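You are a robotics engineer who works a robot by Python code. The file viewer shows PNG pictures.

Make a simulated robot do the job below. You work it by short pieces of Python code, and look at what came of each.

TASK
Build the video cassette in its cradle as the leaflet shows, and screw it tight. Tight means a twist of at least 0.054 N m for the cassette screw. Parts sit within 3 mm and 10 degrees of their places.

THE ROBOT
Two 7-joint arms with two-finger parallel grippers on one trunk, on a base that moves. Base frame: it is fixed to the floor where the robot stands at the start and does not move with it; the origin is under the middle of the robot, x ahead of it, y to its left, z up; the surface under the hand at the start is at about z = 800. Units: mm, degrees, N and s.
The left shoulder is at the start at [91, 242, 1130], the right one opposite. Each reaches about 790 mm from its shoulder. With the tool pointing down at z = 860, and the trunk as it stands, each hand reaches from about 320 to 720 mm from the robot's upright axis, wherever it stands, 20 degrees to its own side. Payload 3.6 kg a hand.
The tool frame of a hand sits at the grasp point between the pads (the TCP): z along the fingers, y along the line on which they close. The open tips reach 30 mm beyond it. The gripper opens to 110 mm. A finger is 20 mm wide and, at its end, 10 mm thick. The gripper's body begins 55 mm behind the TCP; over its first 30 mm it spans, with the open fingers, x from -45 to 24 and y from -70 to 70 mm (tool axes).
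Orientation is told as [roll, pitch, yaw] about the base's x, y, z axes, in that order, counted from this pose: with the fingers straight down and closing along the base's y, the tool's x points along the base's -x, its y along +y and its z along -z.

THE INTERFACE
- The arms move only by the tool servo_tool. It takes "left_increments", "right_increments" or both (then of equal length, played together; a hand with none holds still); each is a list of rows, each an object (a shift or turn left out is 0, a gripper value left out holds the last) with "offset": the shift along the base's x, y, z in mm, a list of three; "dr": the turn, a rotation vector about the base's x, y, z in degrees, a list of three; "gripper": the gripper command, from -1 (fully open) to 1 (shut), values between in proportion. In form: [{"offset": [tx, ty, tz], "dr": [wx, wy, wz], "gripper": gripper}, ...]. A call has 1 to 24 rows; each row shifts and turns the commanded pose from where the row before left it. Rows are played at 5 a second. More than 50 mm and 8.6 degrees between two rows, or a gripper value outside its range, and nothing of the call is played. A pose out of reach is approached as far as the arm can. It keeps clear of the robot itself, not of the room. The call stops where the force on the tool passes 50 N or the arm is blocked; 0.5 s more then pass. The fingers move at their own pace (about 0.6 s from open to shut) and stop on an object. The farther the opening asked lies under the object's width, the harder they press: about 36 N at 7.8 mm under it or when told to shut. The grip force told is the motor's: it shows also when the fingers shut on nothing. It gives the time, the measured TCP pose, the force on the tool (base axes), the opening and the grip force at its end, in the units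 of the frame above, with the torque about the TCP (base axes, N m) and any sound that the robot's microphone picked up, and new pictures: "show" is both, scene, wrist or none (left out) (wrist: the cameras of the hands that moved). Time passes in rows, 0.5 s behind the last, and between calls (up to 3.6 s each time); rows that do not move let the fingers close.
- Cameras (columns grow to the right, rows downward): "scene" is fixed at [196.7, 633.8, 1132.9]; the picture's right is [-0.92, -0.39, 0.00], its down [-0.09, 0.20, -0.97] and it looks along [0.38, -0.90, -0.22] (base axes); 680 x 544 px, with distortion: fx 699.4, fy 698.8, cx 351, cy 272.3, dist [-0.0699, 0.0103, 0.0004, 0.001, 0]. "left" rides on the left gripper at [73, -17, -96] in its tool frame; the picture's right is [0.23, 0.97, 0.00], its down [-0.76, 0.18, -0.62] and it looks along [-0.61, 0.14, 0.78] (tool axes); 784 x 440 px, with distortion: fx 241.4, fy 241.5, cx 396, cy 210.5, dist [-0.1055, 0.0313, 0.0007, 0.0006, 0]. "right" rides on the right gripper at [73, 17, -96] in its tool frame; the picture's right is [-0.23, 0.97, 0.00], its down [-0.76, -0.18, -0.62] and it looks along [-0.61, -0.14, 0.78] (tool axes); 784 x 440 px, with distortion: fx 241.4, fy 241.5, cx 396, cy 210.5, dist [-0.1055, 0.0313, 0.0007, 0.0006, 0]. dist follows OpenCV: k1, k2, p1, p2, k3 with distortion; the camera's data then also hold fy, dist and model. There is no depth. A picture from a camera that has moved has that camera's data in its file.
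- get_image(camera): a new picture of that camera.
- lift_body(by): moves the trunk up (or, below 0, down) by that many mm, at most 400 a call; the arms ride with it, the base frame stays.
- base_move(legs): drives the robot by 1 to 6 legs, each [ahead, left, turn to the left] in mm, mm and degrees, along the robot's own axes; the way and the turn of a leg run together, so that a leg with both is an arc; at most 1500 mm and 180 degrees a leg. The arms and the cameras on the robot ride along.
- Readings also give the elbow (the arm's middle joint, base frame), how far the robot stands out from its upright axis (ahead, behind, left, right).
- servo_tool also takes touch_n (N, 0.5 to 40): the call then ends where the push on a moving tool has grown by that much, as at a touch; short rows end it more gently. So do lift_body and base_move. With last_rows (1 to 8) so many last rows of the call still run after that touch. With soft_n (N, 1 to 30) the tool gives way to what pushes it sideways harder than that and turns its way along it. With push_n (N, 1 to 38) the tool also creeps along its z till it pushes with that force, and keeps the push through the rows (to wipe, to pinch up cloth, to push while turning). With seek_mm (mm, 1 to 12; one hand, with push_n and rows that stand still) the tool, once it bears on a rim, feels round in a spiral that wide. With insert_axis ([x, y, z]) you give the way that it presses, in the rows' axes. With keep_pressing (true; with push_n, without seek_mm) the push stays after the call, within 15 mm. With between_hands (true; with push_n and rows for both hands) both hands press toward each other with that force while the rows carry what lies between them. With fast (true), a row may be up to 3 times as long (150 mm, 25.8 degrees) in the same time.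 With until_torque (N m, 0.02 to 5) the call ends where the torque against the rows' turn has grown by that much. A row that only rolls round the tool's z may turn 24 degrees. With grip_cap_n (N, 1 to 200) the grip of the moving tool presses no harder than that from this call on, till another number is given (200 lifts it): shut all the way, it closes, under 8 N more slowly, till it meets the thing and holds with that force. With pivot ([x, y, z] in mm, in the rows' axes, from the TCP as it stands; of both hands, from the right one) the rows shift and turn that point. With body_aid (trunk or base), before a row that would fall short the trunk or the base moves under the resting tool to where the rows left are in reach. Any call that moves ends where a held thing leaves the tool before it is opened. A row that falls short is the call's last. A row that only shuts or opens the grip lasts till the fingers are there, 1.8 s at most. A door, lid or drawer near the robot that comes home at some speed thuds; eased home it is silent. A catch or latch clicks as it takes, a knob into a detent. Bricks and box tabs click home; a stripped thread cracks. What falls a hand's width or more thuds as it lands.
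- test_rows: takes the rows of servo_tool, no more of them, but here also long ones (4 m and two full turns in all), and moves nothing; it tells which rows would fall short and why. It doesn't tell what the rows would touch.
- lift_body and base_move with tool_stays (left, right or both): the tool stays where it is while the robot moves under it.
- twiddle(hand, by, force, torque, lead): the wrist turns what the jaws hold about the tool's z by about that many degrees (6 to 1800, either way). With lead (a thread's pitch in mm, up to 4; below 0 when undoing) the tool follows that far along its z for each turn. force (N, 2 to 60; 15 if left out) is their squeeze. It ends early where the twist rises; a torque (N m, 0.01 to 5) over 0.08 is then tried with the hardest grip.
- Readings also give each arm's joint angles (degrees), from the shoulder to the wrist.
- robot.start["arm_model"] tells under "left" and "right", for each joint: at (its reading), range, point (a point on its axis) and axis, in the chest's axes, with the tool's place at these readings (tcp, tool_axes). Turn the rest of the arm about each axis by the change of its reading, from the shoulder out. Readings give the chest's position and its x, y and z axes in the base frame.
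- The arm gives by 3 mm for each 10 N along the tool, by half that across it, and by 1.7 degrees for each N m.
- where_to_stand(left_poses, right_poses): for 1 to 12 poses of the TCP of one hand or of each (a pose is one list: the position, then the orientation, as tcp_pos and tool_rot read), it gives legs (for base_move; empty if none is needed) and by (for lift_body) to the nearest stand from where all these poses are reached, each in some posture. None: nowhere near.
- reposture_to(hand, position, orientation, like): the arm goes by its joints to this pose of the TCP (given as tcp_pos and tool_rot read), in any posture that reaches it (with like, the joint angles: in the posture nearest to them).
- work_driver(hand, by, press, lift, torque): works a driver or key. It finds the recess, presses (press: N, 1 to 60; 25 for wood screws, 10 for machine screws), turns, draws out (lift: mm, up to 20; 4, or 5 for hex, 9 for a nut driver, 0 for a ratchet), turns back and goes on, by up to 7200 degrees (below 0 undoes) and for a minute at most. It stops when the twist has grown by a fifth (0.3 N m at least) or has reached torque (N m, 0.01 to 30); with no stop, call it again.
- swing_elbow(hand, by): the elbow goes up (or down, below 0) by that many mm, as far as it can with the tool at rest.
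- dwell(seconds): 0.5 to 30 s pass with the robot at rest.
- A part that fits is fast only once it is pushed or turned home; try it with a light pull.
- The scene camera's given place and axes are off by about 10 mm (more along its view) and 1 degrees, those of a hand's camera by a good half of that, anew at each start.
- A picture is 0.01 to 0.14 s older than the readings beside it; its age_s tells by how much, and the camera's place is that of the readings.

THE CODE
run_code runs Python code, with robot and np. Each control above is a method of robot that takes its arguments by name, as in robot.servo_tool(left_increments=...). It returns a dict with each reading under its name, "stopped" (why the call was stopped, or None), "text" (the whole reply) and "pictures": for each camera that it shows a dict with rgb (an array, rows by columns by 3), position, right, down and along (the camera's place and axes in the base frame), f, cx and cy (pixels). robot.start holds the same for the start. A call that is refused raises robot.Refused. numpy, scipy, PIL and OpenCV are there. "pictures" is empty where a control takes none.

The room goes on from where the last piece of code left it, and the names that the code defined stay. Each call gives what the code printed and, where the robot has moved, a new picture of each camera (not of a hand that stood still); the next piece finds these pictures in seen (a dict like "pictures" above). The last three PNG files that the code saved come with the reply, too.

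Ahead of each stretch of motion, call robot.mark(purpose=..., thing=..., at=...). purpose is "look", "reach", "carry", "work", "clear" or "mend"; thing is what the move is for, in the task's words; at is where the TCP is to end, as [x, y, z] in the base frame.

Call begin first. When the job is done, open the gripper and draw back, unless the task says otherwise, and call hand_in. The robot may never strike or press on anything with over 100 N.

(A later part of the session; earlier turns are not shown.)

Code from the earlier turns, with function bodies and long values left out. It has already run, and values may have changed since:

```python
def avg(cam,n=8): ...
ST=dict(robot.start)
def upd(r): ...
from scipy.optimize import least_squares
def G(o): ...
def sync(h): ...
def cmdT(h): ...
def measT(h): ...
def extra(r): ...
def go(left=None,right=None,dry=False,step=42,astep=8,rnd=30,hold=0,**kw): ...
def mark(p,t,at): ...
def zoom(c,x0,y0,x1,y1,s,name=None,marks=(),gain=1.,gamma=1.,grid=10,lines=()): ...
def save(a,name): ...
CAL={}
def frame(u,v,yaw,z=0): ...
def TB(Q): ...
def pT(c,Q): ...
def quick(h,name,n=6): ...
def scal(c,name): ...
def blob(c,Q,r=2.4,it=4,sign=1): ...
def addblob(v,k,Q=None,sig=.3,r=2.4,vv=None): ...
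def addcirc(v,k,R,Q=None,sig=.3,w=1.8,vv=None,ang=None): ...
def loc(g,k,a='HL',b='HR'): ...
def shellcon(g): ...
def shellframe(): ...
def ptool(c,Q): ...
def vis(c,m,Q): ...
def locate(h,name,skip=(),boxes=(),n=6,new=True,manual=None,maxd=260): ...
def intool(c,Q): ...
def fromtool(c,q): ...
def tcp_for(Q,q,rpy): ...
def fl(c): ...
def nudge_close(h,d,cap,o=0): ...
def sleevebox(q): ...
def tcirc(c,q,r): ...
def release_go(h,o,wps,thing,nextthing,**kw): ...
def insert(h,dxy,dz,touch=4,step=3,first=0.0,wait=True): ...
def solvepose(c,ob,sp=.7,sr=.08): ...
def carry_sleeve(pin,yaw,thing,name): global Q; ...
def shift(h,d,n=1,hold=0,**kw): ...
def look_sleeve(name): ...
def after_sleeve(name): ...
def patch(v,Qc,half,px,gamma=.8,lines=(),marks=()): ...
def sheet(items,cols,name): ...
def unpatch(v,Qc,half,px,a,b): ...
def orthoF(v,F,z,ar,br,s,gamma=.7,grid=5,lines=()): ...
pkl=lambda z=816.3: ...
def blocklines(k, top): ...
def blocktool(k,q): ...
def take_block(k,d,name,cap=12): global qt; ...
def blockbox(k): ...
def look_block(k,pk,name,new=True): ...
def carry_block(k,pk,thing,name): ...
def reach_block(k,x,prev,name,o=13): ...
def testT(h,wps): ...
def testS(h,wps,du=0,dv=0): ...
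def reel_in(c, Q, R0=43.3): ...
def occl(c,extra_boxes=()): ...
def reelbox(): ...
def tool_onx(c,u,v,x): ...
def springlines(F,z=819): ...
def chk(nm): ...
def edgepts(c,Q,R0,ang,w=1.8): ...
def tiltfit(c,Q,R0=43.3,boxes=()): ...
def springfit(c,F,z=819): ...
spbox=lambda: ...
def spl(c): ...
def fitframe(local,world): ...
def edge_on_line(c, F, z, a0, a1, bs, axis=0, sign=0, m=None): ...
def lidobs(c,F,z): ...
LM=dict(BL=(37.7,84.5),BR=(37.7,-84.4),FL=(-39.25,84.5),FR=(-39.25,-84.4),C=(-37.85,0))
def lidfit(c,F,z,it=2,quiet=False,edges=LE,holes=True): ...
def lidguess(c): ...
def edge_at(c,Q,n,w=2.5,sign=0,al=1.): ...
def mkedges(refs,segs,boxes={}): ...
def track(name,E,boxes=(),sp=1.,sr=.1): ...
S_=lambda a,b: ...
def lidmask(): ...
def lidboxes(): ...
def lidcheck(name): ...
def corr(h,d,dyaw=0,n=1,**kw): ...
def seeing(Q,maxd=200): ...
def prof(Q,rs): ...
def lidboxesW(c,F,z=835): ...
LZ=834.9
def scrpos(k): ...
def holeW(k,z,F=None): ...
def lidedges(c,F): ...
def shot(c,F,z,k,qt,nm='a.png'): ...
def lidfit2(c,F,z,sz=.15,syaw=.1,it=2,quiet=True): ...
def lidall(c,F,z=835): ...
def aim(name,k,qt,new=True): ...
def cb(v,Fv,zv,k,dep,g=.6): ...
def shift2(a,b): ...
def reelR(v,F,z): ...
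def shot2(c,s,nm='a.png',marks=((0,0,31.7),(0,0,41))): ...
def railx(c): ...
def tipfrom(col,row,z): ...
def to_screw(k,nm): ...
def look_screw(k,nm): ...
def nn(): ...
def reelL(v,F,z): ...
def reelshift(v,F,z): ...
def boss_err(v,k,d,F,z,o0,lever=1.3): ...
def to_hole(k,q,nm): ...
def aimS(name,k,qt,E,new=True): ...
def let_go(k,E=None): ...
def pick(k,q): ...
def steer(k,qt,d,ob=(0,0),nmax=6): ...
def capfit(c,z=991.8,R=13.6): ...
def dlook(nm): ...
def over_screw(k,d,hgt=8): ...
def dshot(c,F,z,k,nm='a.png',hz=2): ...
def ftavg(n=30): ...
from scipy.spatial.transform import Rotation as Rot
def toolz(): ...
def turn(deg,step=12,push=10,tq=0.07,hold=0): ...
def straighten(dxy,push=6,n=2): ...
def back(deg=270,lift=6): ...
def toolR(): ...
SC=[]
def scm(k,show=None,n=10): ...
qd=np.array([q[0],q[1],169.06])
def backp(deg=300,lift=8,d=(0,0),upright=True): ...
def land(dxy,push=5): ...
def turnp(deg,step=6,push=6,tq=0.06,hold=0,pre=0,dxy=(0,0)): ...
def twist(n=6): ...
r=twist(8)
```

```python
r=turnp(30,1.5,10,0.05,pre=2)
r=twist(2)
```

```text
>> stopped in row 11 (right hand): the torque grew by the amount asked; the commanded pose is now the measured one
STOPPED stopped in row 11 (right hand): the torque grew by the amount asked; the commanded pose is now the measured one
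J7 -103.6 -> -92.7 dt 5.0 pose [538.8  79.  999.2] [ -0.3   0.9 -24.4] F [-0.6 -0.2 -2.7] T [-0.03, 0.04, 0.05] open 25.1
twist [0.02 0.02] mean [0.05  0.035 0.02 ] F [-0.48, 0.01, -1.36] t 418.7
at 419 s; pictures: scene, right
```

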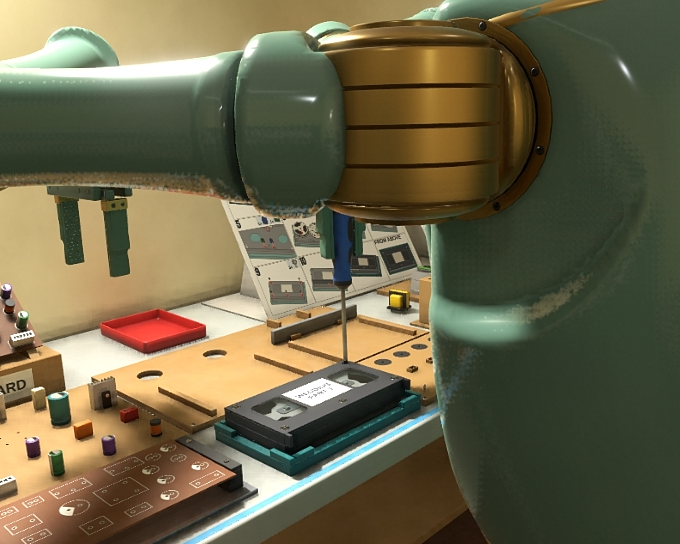

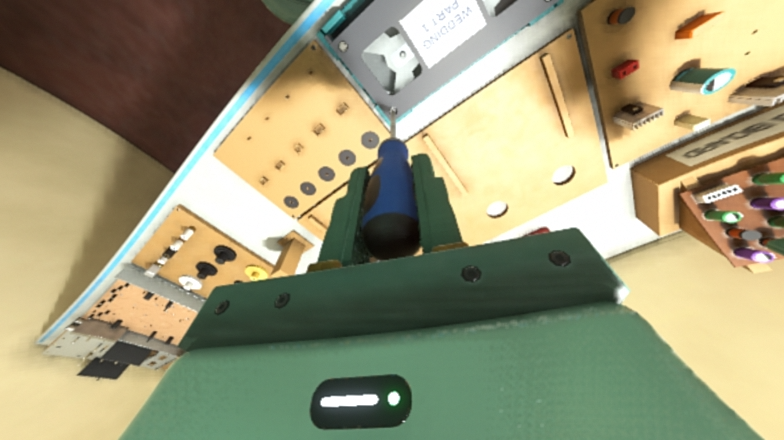

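```python
T=[]
for i,a in enumerate([2.5,1,1,1,1,1]):
    r=upd(robot.servo_tool(right_increments=[{'dr':[0,0,-a]}],pivot=[float(x) for x in toolR()@np.array(qd)]))
    T.append(r['right_torque'][2]); print(r['time'],r['right_torque'],r['right_joint angles'][6],r['right_ft_force'],[l for l in r['text'].split('\n') if not l.startswith(('time','left','right_','right j','trunk','robot x','stands','chest'))])
    if len(T)>=3 and np.mean(T)>0.085: break
print(np.mean(T)); sync('right'); scm('BR')
c,F,z,d=aim(nn(),'BR',qd); dshot(c,F,z,'BR',hz=-1)
```

```text
419.3 [0.09, 0.04, 0.02] -90.7 [0.0, 0.3, -2.2] []
419.7 [0.03, 0.12, 0.05] -89.6 [-0.3, -0.5, -1.0] []
420.1 [0.07, 0.01, 0.04] -88.4 [0.4, 0.8, -1.9] []
420.7 [-0.04, 0.08, 0.09] -87.3 [-1.1, -1.1, 1.8] []
421.3 [0.06, 0.12, 0.03] -86.7 [-0.7, 0.5, 0.9] []
421.9 [0.03, 0.12, 0.03] -85.6 [-0.8, 0.4, 2.4] []
0.043333333333333335
   scene: handle row 290.90 (ref 301.2) dark centroid (345.29,361.85) mass 482  hole (345.08,362.64)
R179 pose [ 540.12   79.04 1001.33] [ -0.69   0.68 -31.94] vs reading [-0.16 -0.91  0.06] [-0.05  0.02 -0.03] n 17 res 0.13
lid [502.55 162.49  -1.15 834.95] n 24 res 0.1
    BR tip to hole [0.32 0.19] tip over lid top -2.66
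at 422 s; pictures: scene, right, a.png
```

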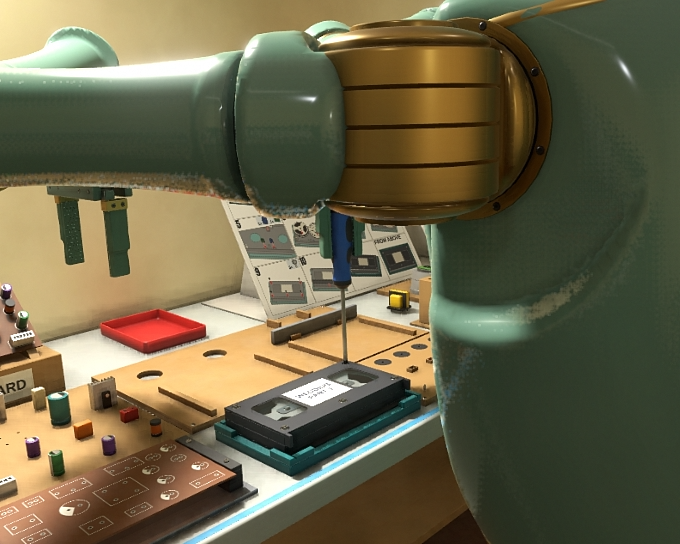

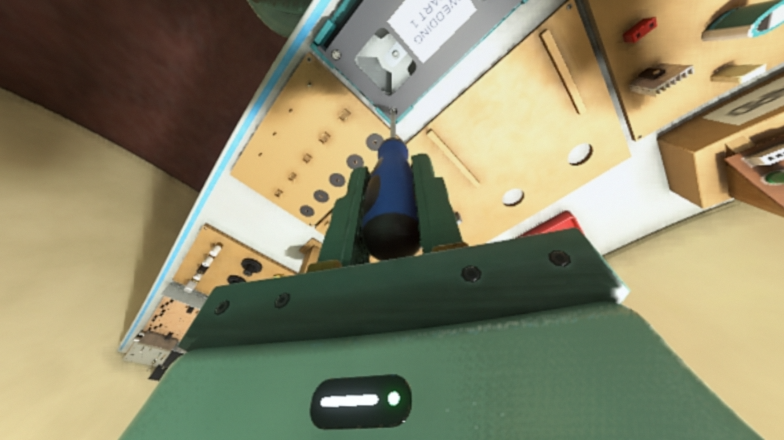

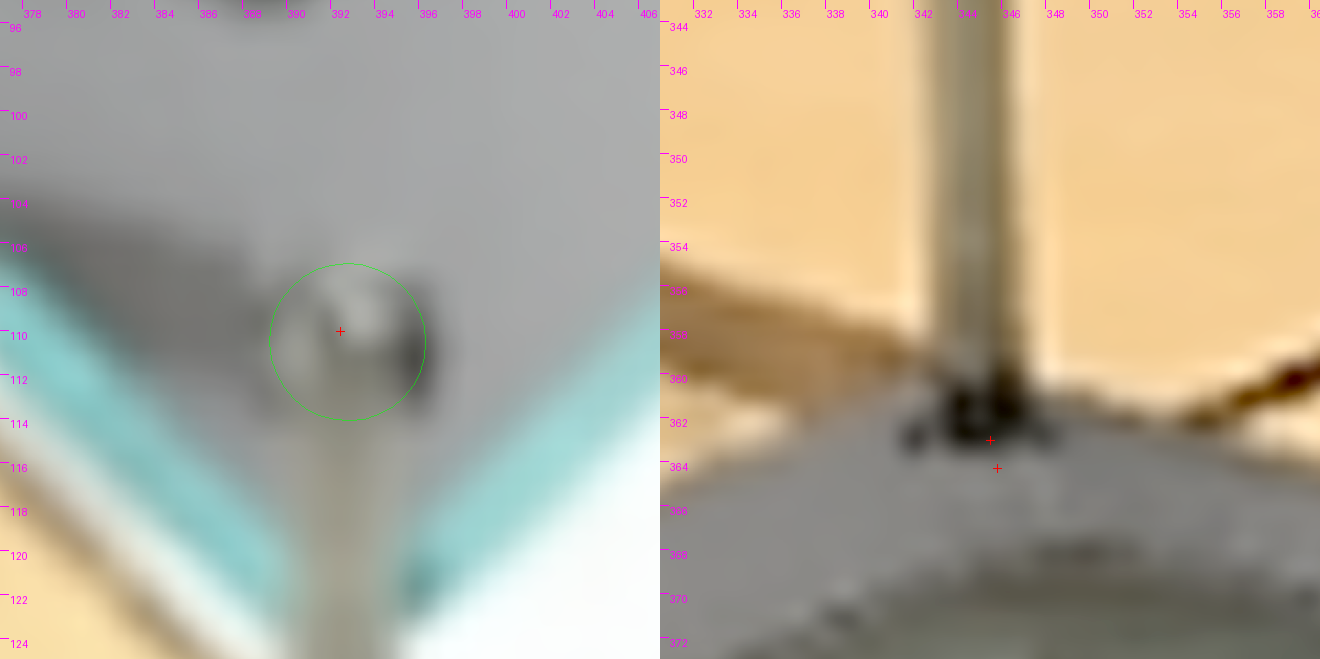

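```python
r=turnp(30,1.5,12,0.06,pre=4); scm('BR')
c,F,z,d=aim(nn(),'BR',qd); dshot(c,F,z,'BR',hz=-1)
```

```text
>> stopped in row 18 (right hand): the torque grew by the amount asked; the commanded pose is now the measured one
STOPPED stopped in row 18 (right hand): the torque grew by the amount asked; the commanded pose is now the measured one
J7 -85.6 -> -68.2 dt 6.7 pose [ 541.8   77.7 1000.4] [ -0.4   1.2 -49.5] F [-0.4  1.2  0.7] T [0.03, 0.05, 0.06] open 25.1
   scene: handle row 290.48 (ref 301.2) dark centroid (345.10,362.08) mass 536  hole (345.08,362.64)
R180 pose [541.14  76.65 999.61] [ -0.41   1.21 -49.45] vs reading [-0.47 -0.63 -0.  ] [-0.03  0.04 -0.01] n 15 res 0.14
lid [502.6  162.31  -1.08 834.75] n 22 res 0.14
    BR tip to hole [0.29 0.05] tip over lid top -4.19
at 429 s; pictures: scene, right, a.png
```

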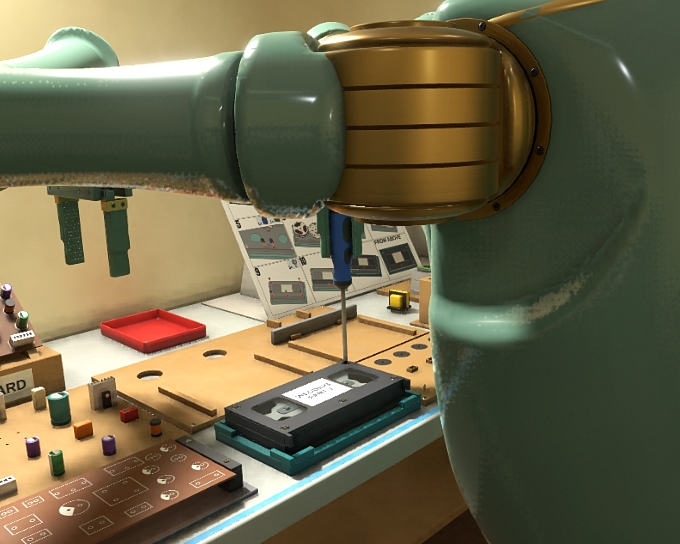

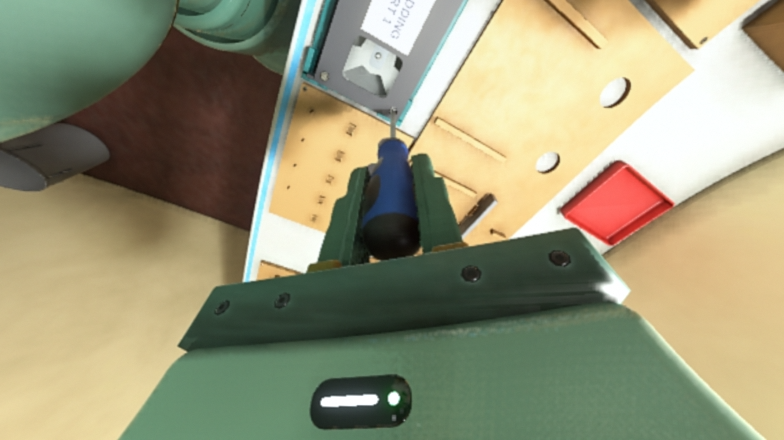

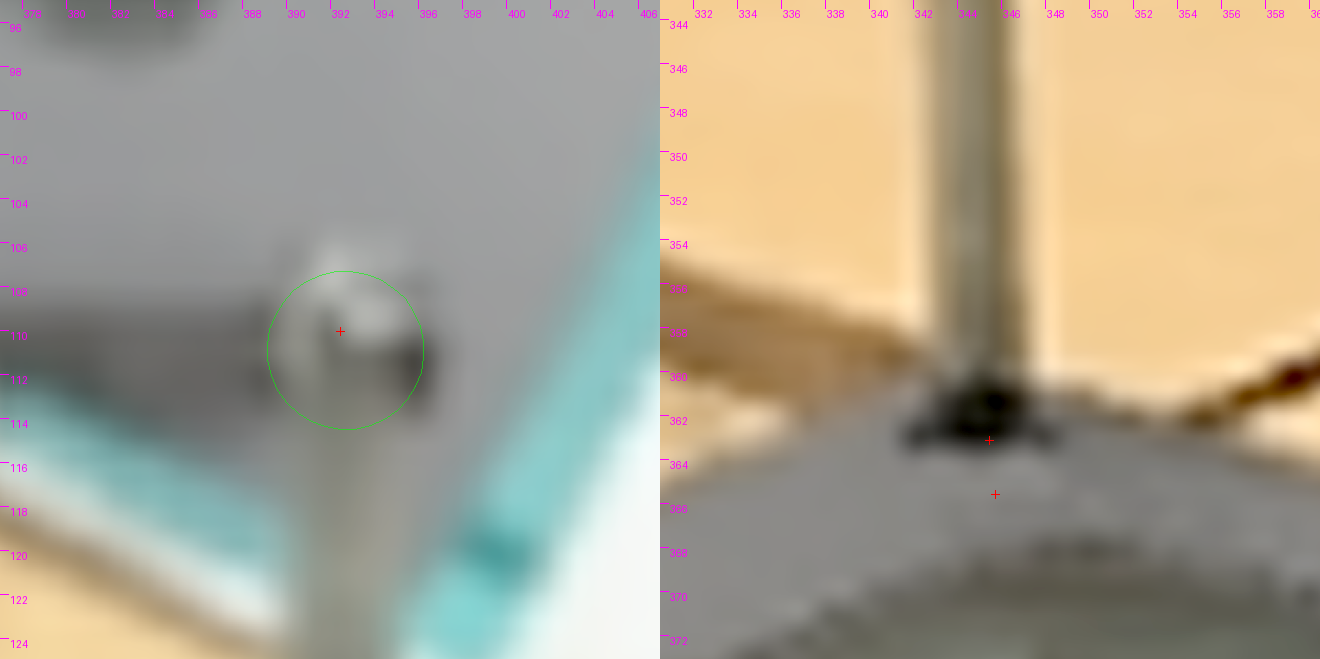

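```python
names=['R167','R170','R178','R179','R180']
ims=[zoom(CAL[n],345,135,435,265,3,None,gamma=.55,grid=10) for n in names]
ims2=[zoom(CAL[n],386,103,400,117,270/14,None,gamma=1,grid=0)[:265,:270] for n in names]
ims2=[np.pad(i,((0,0),(0,270-i.shape[1]),(0,0))) for i in ims2]
save(np.vstack([np.hstack(ims),np.hstack(ims2)]),'a.png')
```

```text
at 429 s; pictures: a.png
```

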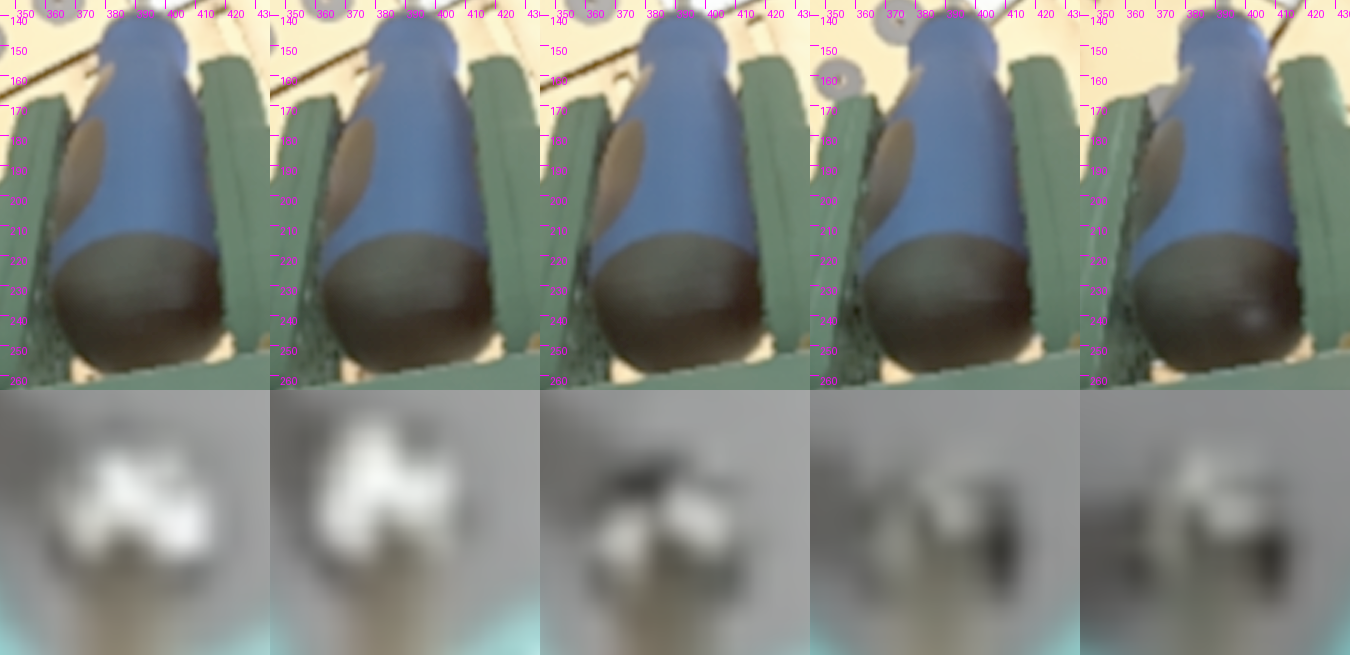

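```python
LF=frame(502.4,163.2,-1.11)
p,rp=measT('right')
for k in ['FR','C','FL','BL']:
    H=holeW(k,1005,LF)
    rows=[{'offset':[float(x) for x in TB(H-p)],'dr':[0,0,float(36-rp[2])]}]+[{'dr':[0,0,-30]}]*10
    print(k,H.round(1),robot.test_rows(right_increments=rows)['text'])
```

```text
FR [ 461.5   79.6 1005. ] every row is in reach
C [ 464.6  163.9 1005. ] every row is in reach
FL [ 464.8  248.4 1005. ] every row is in reach
BL [ 541.7  247.  1005. ] every row is in reach
at 429 s; pictures: scene
```

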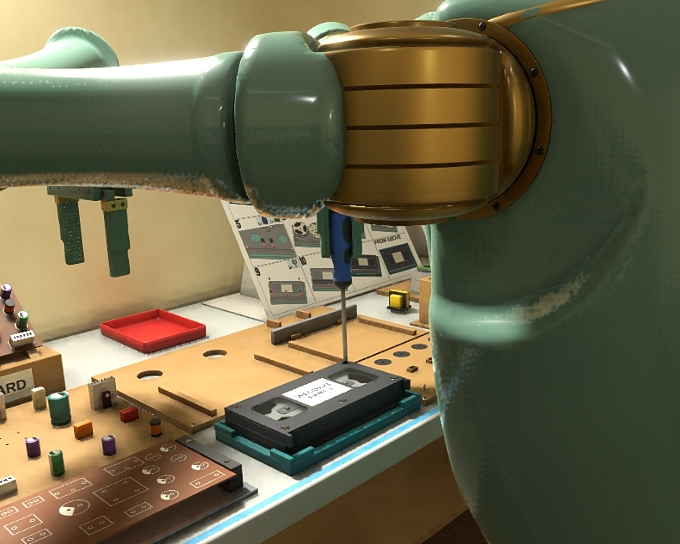

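```python
def to_screw(k,yaw=28,hgt=6,lift=15,**kw):
    sync('right'); p,_=cmdT('right'); rpy=(0,0,yaw); P=tcp_for(holeW(k,LZ+hgt,LF),qd,rpy)
    mark('reach','cassette screw',P)
    return go(right=[((p[0],p[1],p[2]+lift),None,None),((P[0],P[1],max(P[2]+4,p[2]+lift)),rpy,None),(P,rpy,None)],step=25,astep=8.4,rnd=3,**kw)
to_screw('FR')
scm('FR'); c,F,z,d=aim(nn(),'FR',qd); dshot(c,F,z,'FR',hz=1.5)
```

```text
>> right joints allow a turn about the tool's z of: [340.0, -40.0]
right meas [ 459.1   78.6 1011.4] [ 0.3  0.1 27.9] cmd [ 460.    79.4 1010. ] [ 0.  0. 28.] F [ 0.8 -0.8  3.7] open 25.1 grip 35.6 q [126.1, 18.0, -96.5, 128.3, -97.5, 91.5, -128.4]
   scene: handle row 321.72 (ref 312.3) dark centroid (394.48,369.44) mass 598  hole (393.97,377.38)
R181 pose [ 458.84   78.17 1011.75] [ 0.31  0.11 27.91] vs reading [-0.01 -0.35 -0.17] [-0.03  0.01  0.  ] n 1 res 0.19
lid [501.63 163.86  -1.2  834.84] n 28 res 0.29
    FR tip to hole [1.02 1.3 ] tip over lid top 7.85
at 431 s; pictures: scene, right, a.png
```

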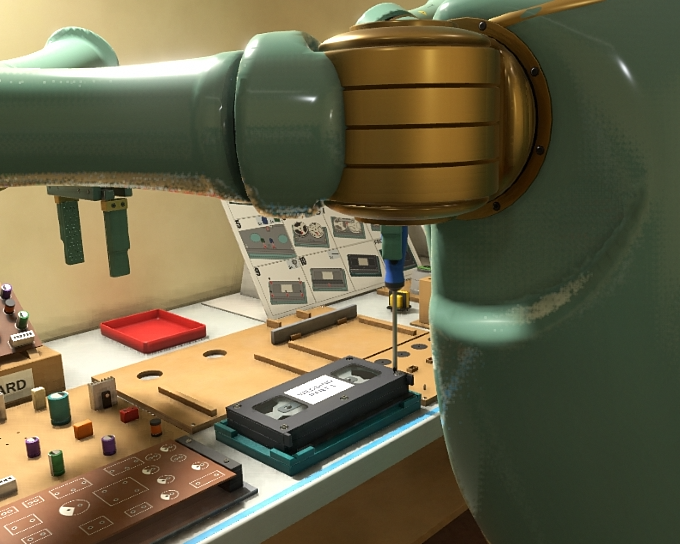

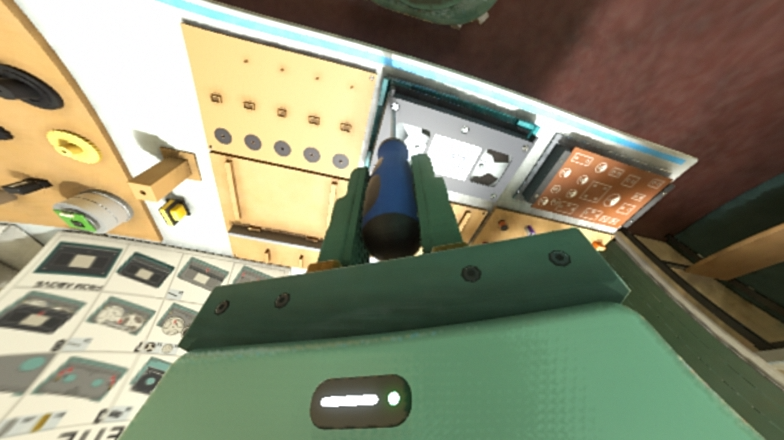

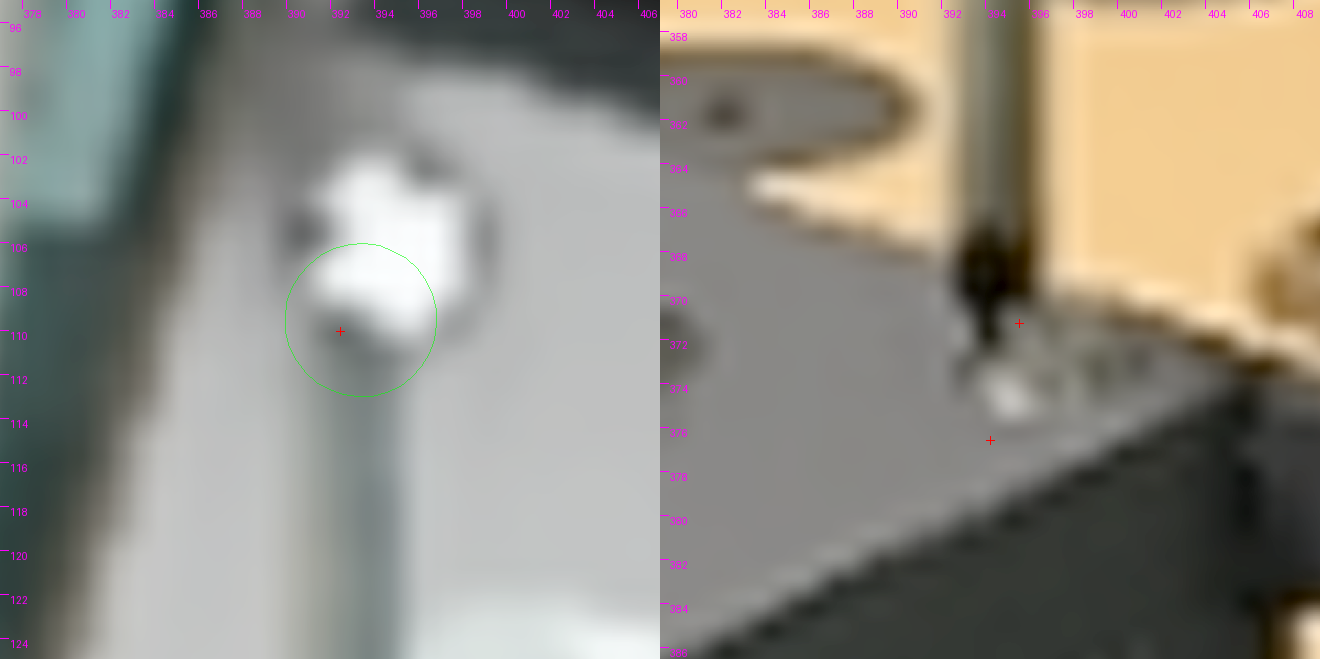

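```python
s=scal(avg('scene',16),'S32')
a=zoom(SC[-3],205,335,430,480,5.5,None,gamma=.7,grid=20); b=zoom(s,205,335,430,480,5.5,None,gamma=.7,grid=20)
save(a,'a.png'); save(b,'b.png')
save(zoom(CAL['R181'],360,60,560,220,6,None,gamma=.8,grid=20),'c.png')
print(ST['text'])
```

```text
time: 431.5
left_tcp_pos: [781.7, 47.2, 999.9]
left_tool_rot: [0.1, -0.2, -108.5]
left_ft_force: [0.5, 0.2, -0.2]
left_torque: [0.01, 0.02, 0.02]
left_opening: 94.3
left_finger_force: 0.1
left_joint angles: [101.2, 30.5, -78.9, 79.6, 132.0, -125.4, 2.8]
left_elbow: [641.3, 297.7, 1139.6]
right_tcp_pos: [460.6, -69.5, 1011.4]
right_tool_rot: [0.3, 0.1, 9.6]
right_ft_force: [0.5, -1.0, 3.7]
right_torque: [0.05, -0.01, 0.01]
right_opening: 25.1
right_finger_force: 35.6
right_joint angles: [126.1, 18.0, -96.5, 128.3, -97.5, 91.5, -128.4]
right_elbow: [424.0, -349.9, 1255.5]
right joints allow a turn about the tool's z of: [340.0, -40.0]
trunk travel left (down, up): [-249.0, 514.0]
robot x, y, heading: [175.9, 59.9, -18.5]
stands out: [645.0, 281.0, 448.0, 375.0]
chest position: [239.6, 36.4, 1136.0]
chest axes: [[0.9307, -0.3079, -0.1976], [0.3141, 0.9494, -0.0001], [0.1877, -0.062, 0.9803]]
at 431 s; pictures: a.png, b.png, c.png
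```

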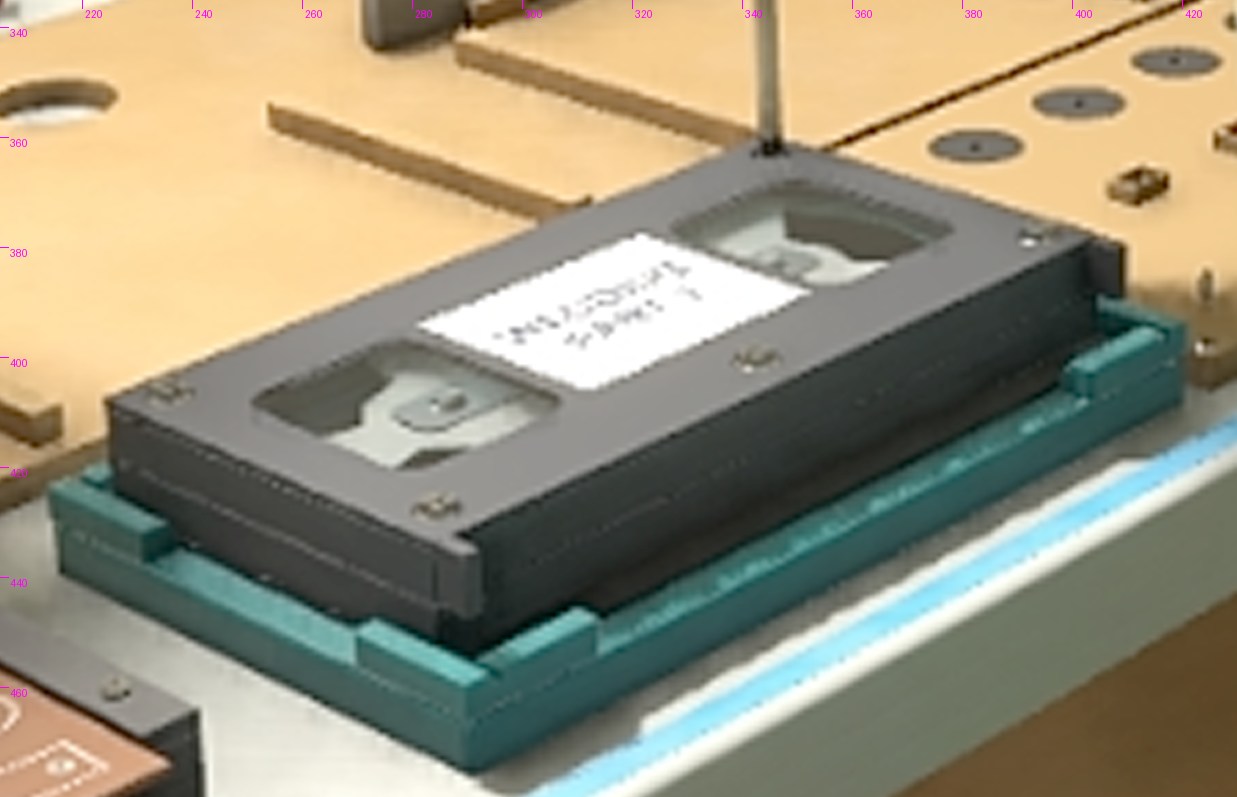

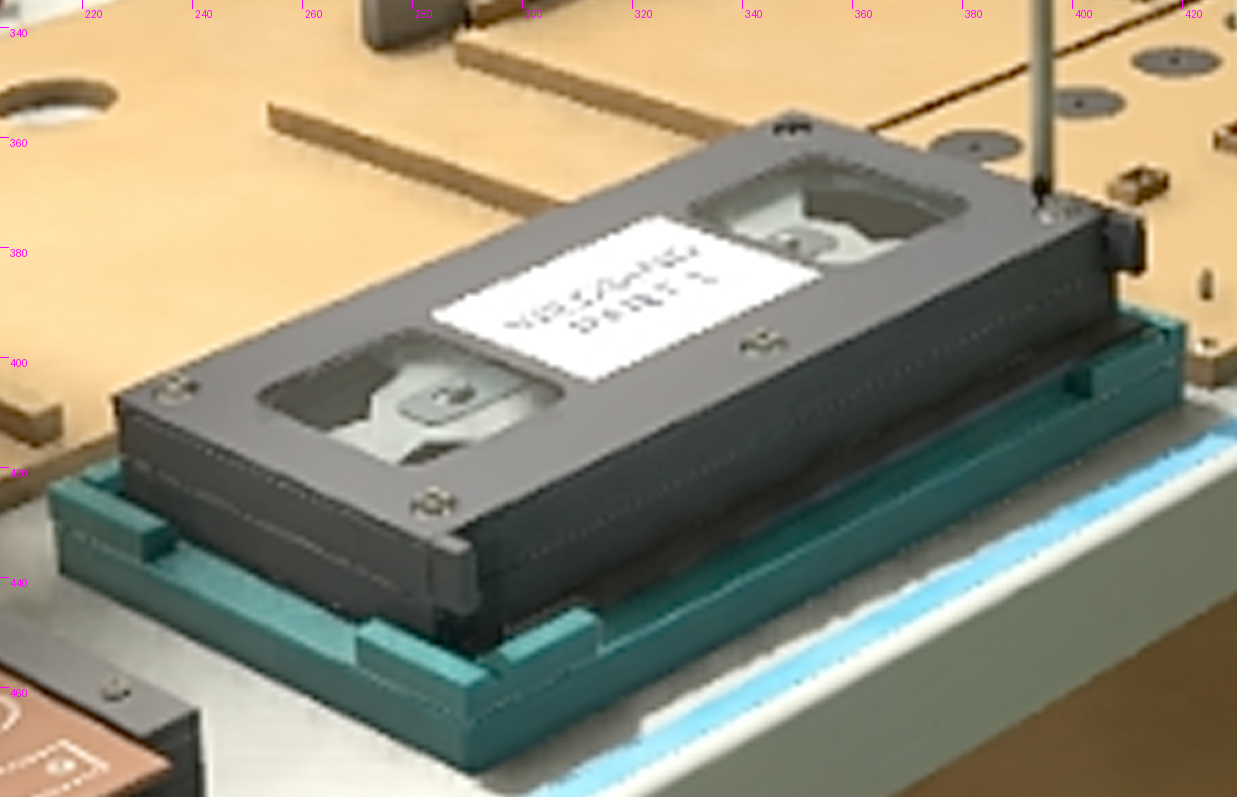

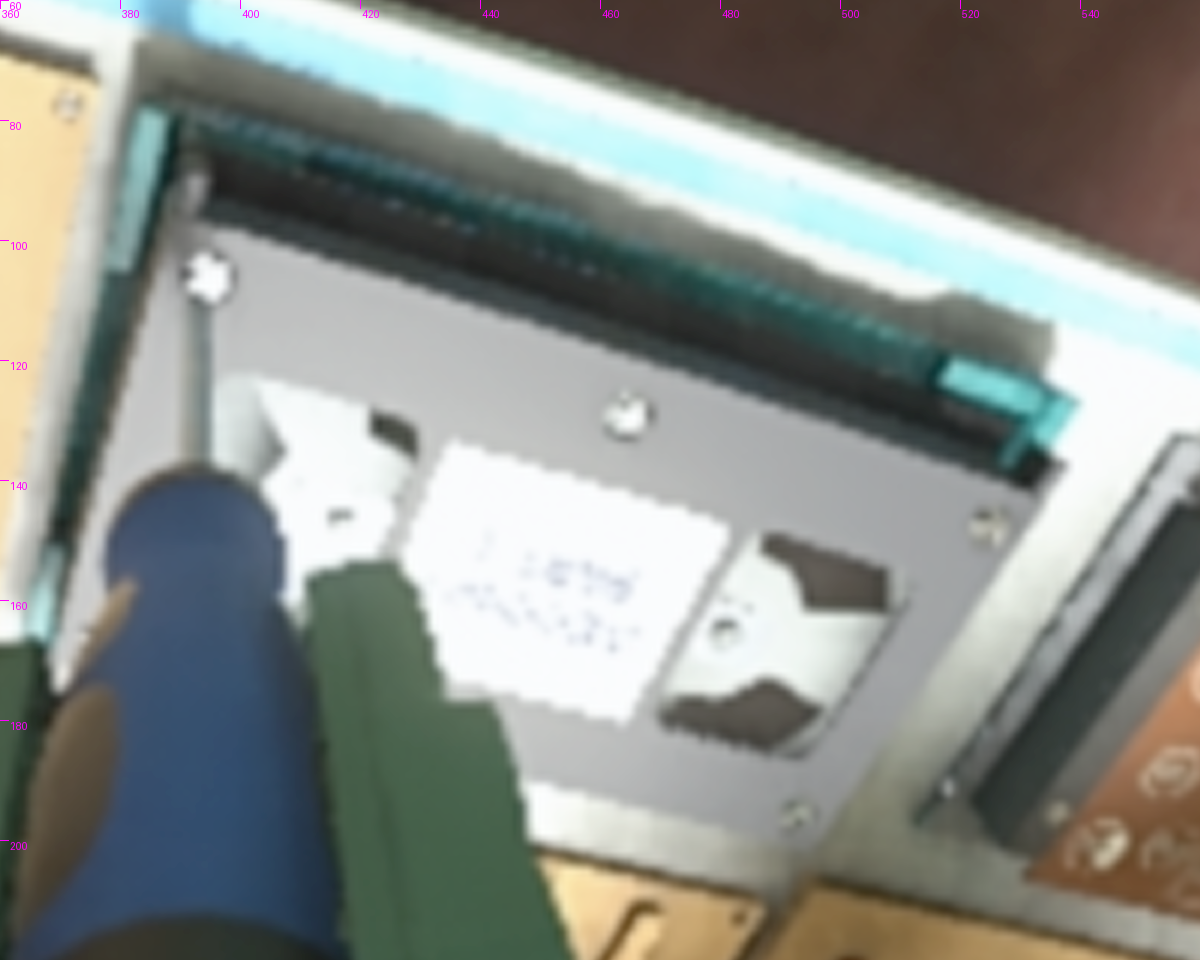

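```python
ims=[]
s=CAL['S32']; g={'BR':(349,358),'FR':(397,373),'C':(344,397.3),'BL':(237,405.5),'FL':(284,426.3)}
row1=[zoom(s,g[k][0]-8,g[k][1]-6,g[k][0]+8,g[k][1]+6,16,None,gamma=.7,grid=2,marks=[g[k]])[:190,:255] for k in g]
row0=[]
for k in g:
    u,v=pT(s,holeW(k,LZ,LF))[0]; row0.append(zoom(SC[-3],u-8,v-6,u+8,v+6,16,None,gamma=.7,grid=2,marks=[(u,v)])[:190,:255]); print(k,round(u,2),round(v,2))
c=CAL['R181']; gh={'FR':(394.7,106),'C':(464.5,129.3),'FL':(525,147.5),'BL':(492.7,195.7)}
row2=[zoom(c,gh[k][0]-8,gh[k][1]-6,gh[k][0]+8,gh[k][1]+6,16,None,gamma=1,grid=2,marks=[gh[k]])[:190,:255] for k in gh]; row2.append(row2[0]*0)
save(np.vstack([np.hstack(row0),np.hstack(row1),np.hstack(row2)]),'a.png')
```

```text
BR 345.13 362.49
FR 393.97 377.38
C 342.74 400.08
BL 235.63 406.42
FL 284.65 427.34
at 431 s; pictures: a.png
```

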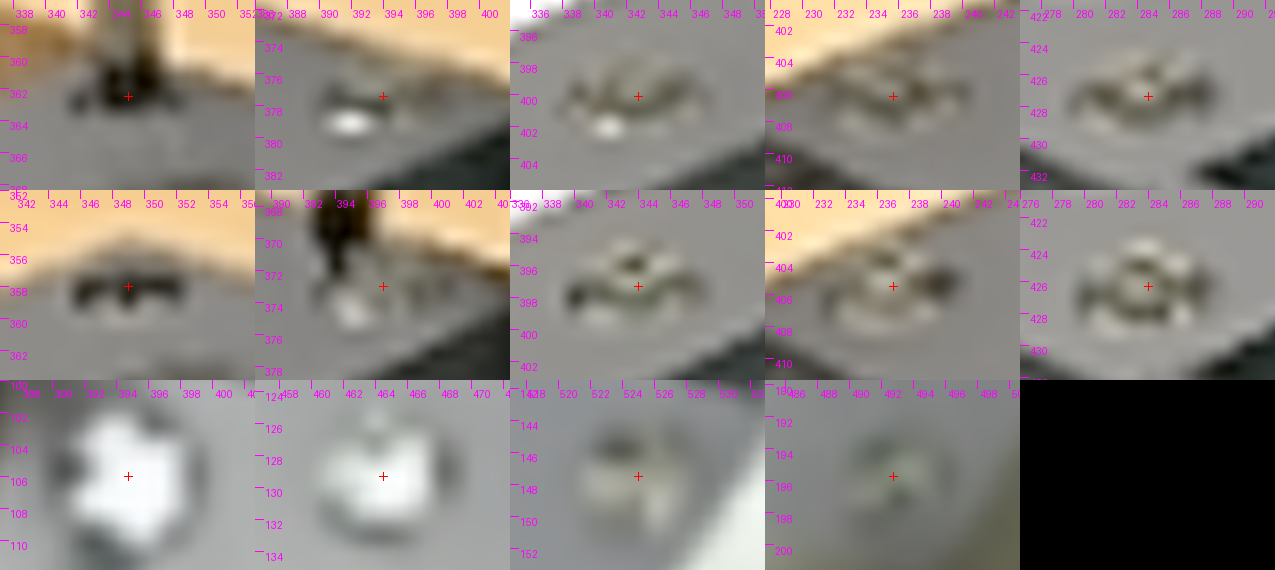

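```python
gs={'BR':(349.0,358.4),'FR':(396.8,373.6),'C':(343.8,397.6),'BL':(237.0,405.6),'FL':(283.9,426.4)}
gh={'FR':(394.7,106),'C':(464.3,129.3),'FL':(524.4,147.8),'BL':(492.6,195.6)}
c=CAL['R181']
def P6(x,pt): return np.array([502.4,163.2,LZ])+x[:3]+Rot.from_euler('xyz',[x[3],x[4],x[5]-1.11],degrees=True).apply(pt)
def res(x):
    e=[(pT(s,P6(x,(*LM[k],0)))[0]-gs[k])/.2 for k in gs]+[(pT(c,P6(x,(*LM[k],1.3))+np.r_[x[6:8],0])[0]-gh[k])/.4 for k in gh]
    return np.r_[np.ravel(e),x[6:8]/.8]
sol=least_squares(res,np.zeros(8)); x=sol.x; print(x.round(2),np.abs(sol.fun).max().round(1))
for nm,pt in dict(FRlip=(-56.5,-93.5,-25),FLlip=(-56.5,93.5,-25),BRc=(46.9,-93.5,-25),BLc=(46.9,93.5,-25),FRhole=(*LM['FR'],0),BRhole=(*LM['BR'],0)).items():
    print(nm,P6(x,pt).round(1),'shift',(P6(x,pt)-P6(np.zeros(6),pt)).round(1))
print('tip',fromtool(c,qd).round(1))
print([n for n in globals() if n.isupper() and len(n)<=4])
```

```text
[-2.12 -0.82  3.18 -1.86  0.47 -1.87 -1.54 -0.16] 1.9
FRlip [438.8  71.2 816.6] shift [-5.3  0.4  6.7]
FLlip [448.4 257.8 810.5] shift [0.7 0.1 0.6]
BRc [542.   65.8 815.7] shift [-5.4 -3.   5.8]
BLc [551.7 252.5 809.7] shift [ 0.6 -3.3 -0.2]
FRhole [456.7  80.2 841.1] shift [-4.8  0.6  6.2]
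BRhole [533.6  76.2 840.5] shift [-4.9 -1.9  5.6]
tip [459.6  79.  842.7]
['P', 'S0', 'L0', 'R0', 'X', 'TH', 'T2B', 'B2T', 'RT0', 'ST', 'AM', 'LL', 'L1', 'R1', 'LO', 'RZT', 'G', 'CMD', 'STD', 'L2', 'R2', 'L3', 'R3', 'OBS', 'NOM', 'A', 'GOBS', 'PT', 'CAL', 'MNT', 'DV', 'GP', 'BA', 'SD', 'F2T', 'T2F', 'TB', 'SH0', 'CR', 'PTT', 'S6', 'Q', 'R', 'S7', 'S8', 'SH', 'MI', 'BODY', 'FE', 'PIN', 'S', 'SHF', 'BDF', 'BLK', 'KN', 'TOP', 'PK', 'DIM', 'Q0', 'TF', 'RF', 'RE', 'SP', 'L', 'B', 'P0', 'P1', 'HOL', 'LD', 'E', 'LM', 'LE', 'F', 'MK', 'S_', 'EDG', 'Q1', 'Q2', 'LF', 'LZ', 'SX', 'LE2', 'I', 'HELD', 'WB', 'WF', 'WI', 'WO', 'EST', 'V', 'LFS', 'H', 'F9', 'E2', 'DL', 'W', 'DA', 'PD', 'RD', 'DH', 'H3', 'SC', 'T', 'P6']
at 431 s; pictures: none, as the robot has not moved
```

```python
face=P6(x,(-47.9,-70,-8)); print('face',face.round(1))
tip0=fromtool(c,qd); A=np.array([face[0]-5.5,face[1]-1.5,831.]); p,rp=cmdT('right'); off=p-tip0
mark('mend','video cassette',A+off+np.array([9,3,0]))
r=go(right=[(p+[0,0,6],None,None),((A+off)*[1,1,0]+[0,0,p[2]+6],None,None),(A+off,None,None)],step=9,rnd=2,touch_n=3)
quick('right','R182',n=10); s=scal(avg('scene',12),'S33'); c2=CAL['R182']
print('tip',fromtool(c2,qd).round(1))
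save(np.hstack([zoom(c2,370,75,440,135,10,None,gamma=.8,grid=10,marks=ptool(c2,[qd])),zoom(s,360,350,430,410,10,None,gamma=.6,grid=10)]),'a.png')
```

```text
face [448.7  94.7 832.7]
  >> right joints allow a turn about the tool's z of: [10.0, -50.0]
right meas [443.4  93.6 997.4] [ 0.3  0.1 28. ] cmd [ 442.5   92.4 1000.1] [ 0.3  0.1 27.9] F [0.4 0.3 0.1] open 25.1 grip 35.8 q [124.5, 13.9, -96.4, 129.0, -99.0, 89.9, -122.9]
tip [443.9  94.6 828.8]
at 434 s; pictures: scene, right, a.png
```

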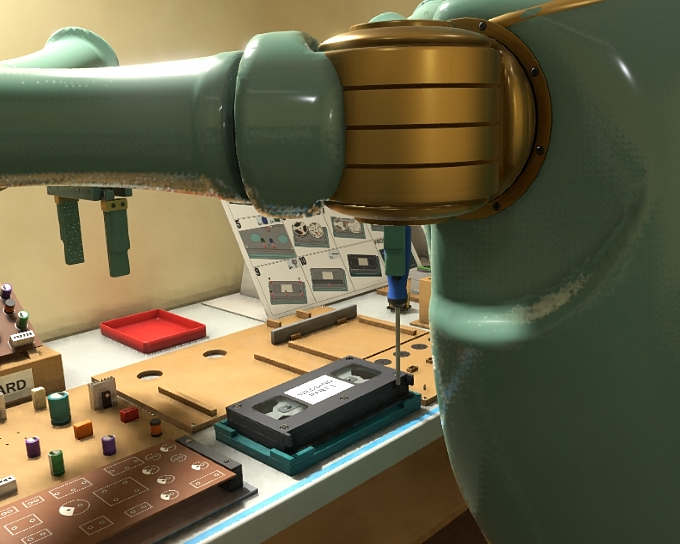

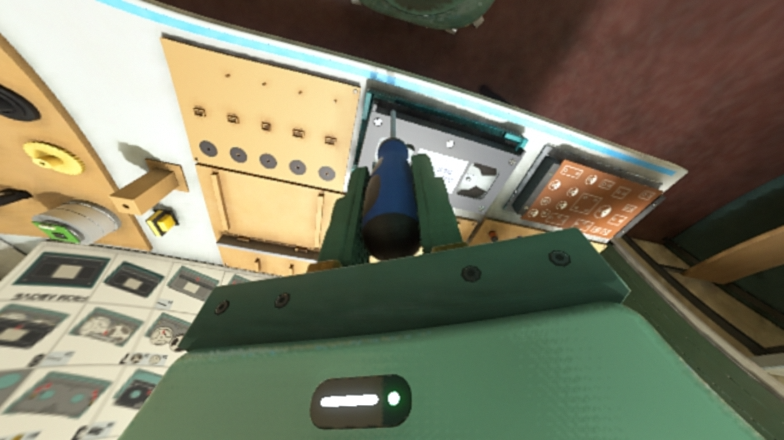

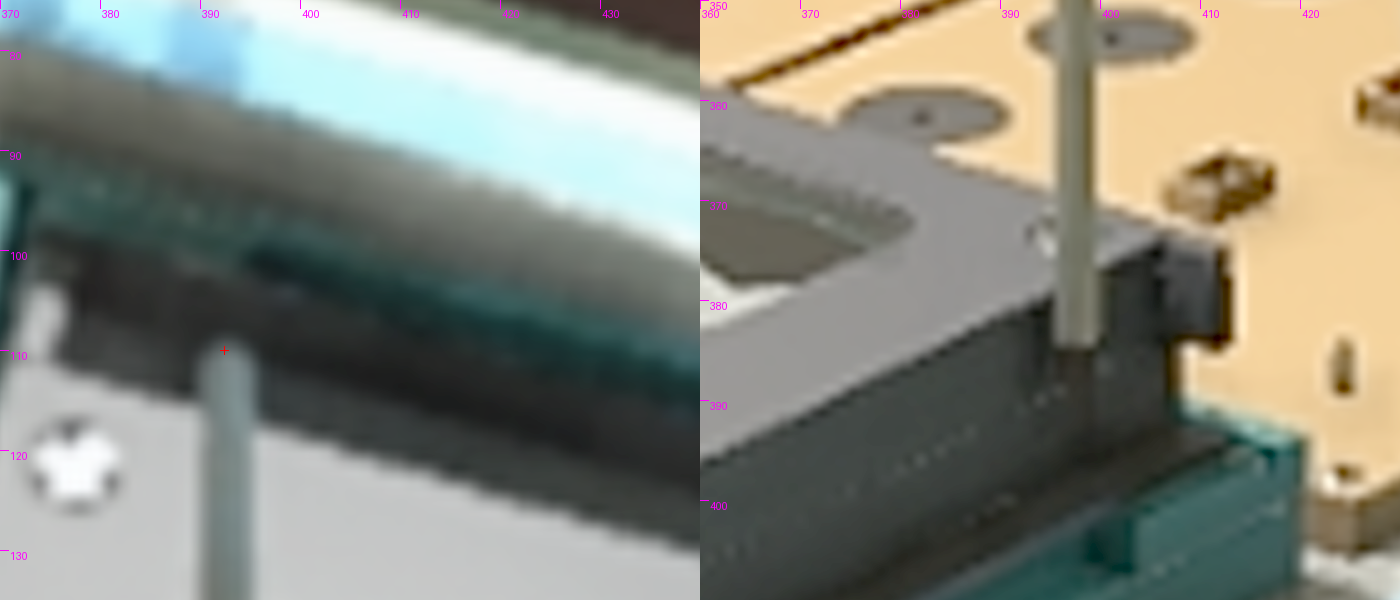

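```python
r=shift('right',(8.6,3,0),n=6,touch_n=3); extra(r)
def look2(nm):
    quick('right',nm,n=10); s=scal(avg('scene',12),'S33'); c2=CAL[nm]; print('tip',fromtool(c2,qd).round(1))
    save(zoom(s,205,335,430,480,5.5,None,gamma=.7,grid=20,marks=pT(s,[holeW(k,LZ,LF) for k in LM])),'a.png'); return c2,s
c2,s=look2('R183')
```

```text
STOPPED stopped in row 6 (right hand): the force on the tool changed by as much as was asked; the commanded pose now lies on the row's line, as far along as the tool got
right meas [451.4  96.6 997.9] [ 0.5  0.7 27.9] cmd [ 451.1   95.4 1000.1] [ 0.3  0.1 27.9] F [-1.5  0.2  0.1] open 25.1 grip 36.0 q [124.2, 13.8, -97.0, 126.9, -98.5, 90.1, -125.2]
  >> right joints allow a turn about the tool's z of: [330.0, -40.0]
  >> stopped in row 6 (right hand): the force on the tool changed by as much as was asked; the commanded pose now lies on the row's line, as far along as the tool got
tip [449.9  96.8 828.5]
at 436 s; pictures: scene, right, a.png
```

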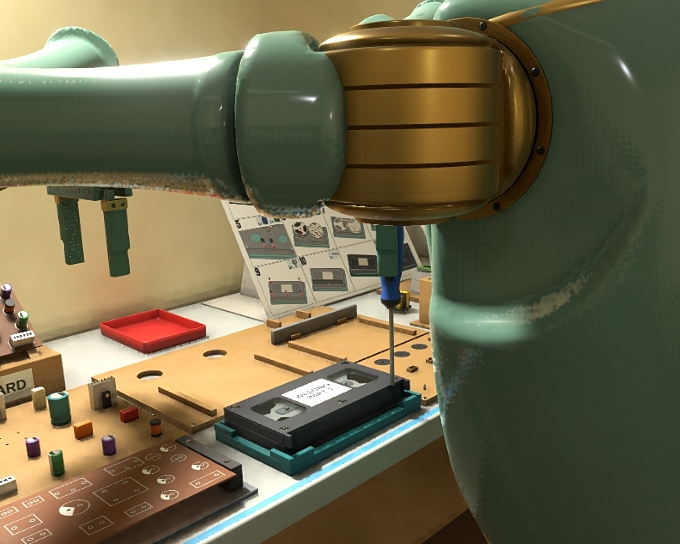

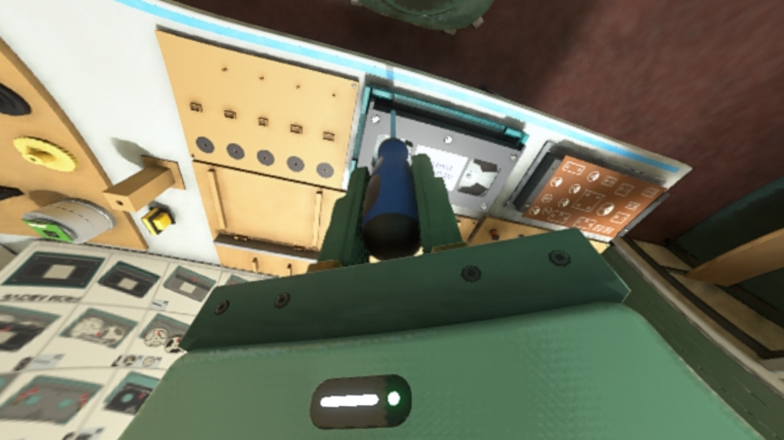

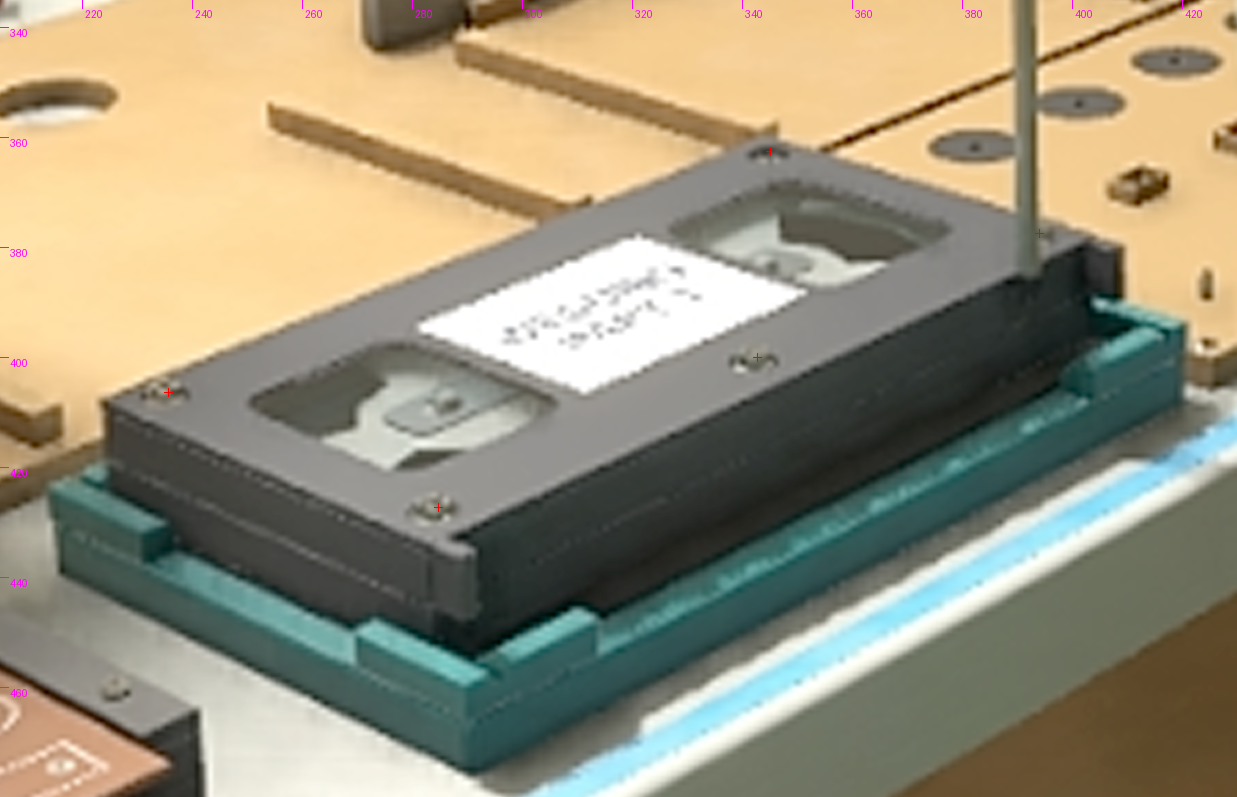

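```python
LF=frame(502.5,163.8,-1.05); sync('right'); p,_=cmdT('right'); rpy=(0,0,40); P=tcp_for(holeW('FR',LZ+6,LF),qd,rpy)
mark('reach','cassette screw',P)
r=go(right=[(p+[-2.5,0,1],None,None),((p[0]-2.5,p[1],P[2]+4),None,None),((P[0],P[1],P[2]+3),rpy,None),(P,rpy,None)],step=10,rnd=2)
scm('FR'); c,F,z,d=aim(nn(),'FR',qd); dshot(c,F,z,'FR',hz=1.5)
```

```text
>> right joints allow a turn about the tool's z of: [350.0, -30.0]
right meas [ 460.1   80.2 1009.1] [-0.3 -0.4 40.3] cmd [ 460.3   79.7 1010. ] [ 0.  0. 40.] F [ 0.9 -0.2 -1. ] open 25.1 grip 35.8 q [126.7, 17.4, -97.1, 128.2, -97.6, 90.9, -140.3]
   scene: handle row 322.46 (ref 312.4) dark centroid (392.11,370.34) mass 537  hole (393.54,377.49)
R182 pose [ 460.69   80.25 1009.47] [-0.23 -0.44 40.35] vs reading [0.   0.3  0.16] [ 0.03 -0.01 -0.  ] n 1 res 0.16
lid [502.61 164.38  -1.21 834.8 ] n 31 res 0.2
    FR tip to hole [-1.95 -0.23] tip over lid top 5.63
at 437 s; pictures: scene, right, a.png
```

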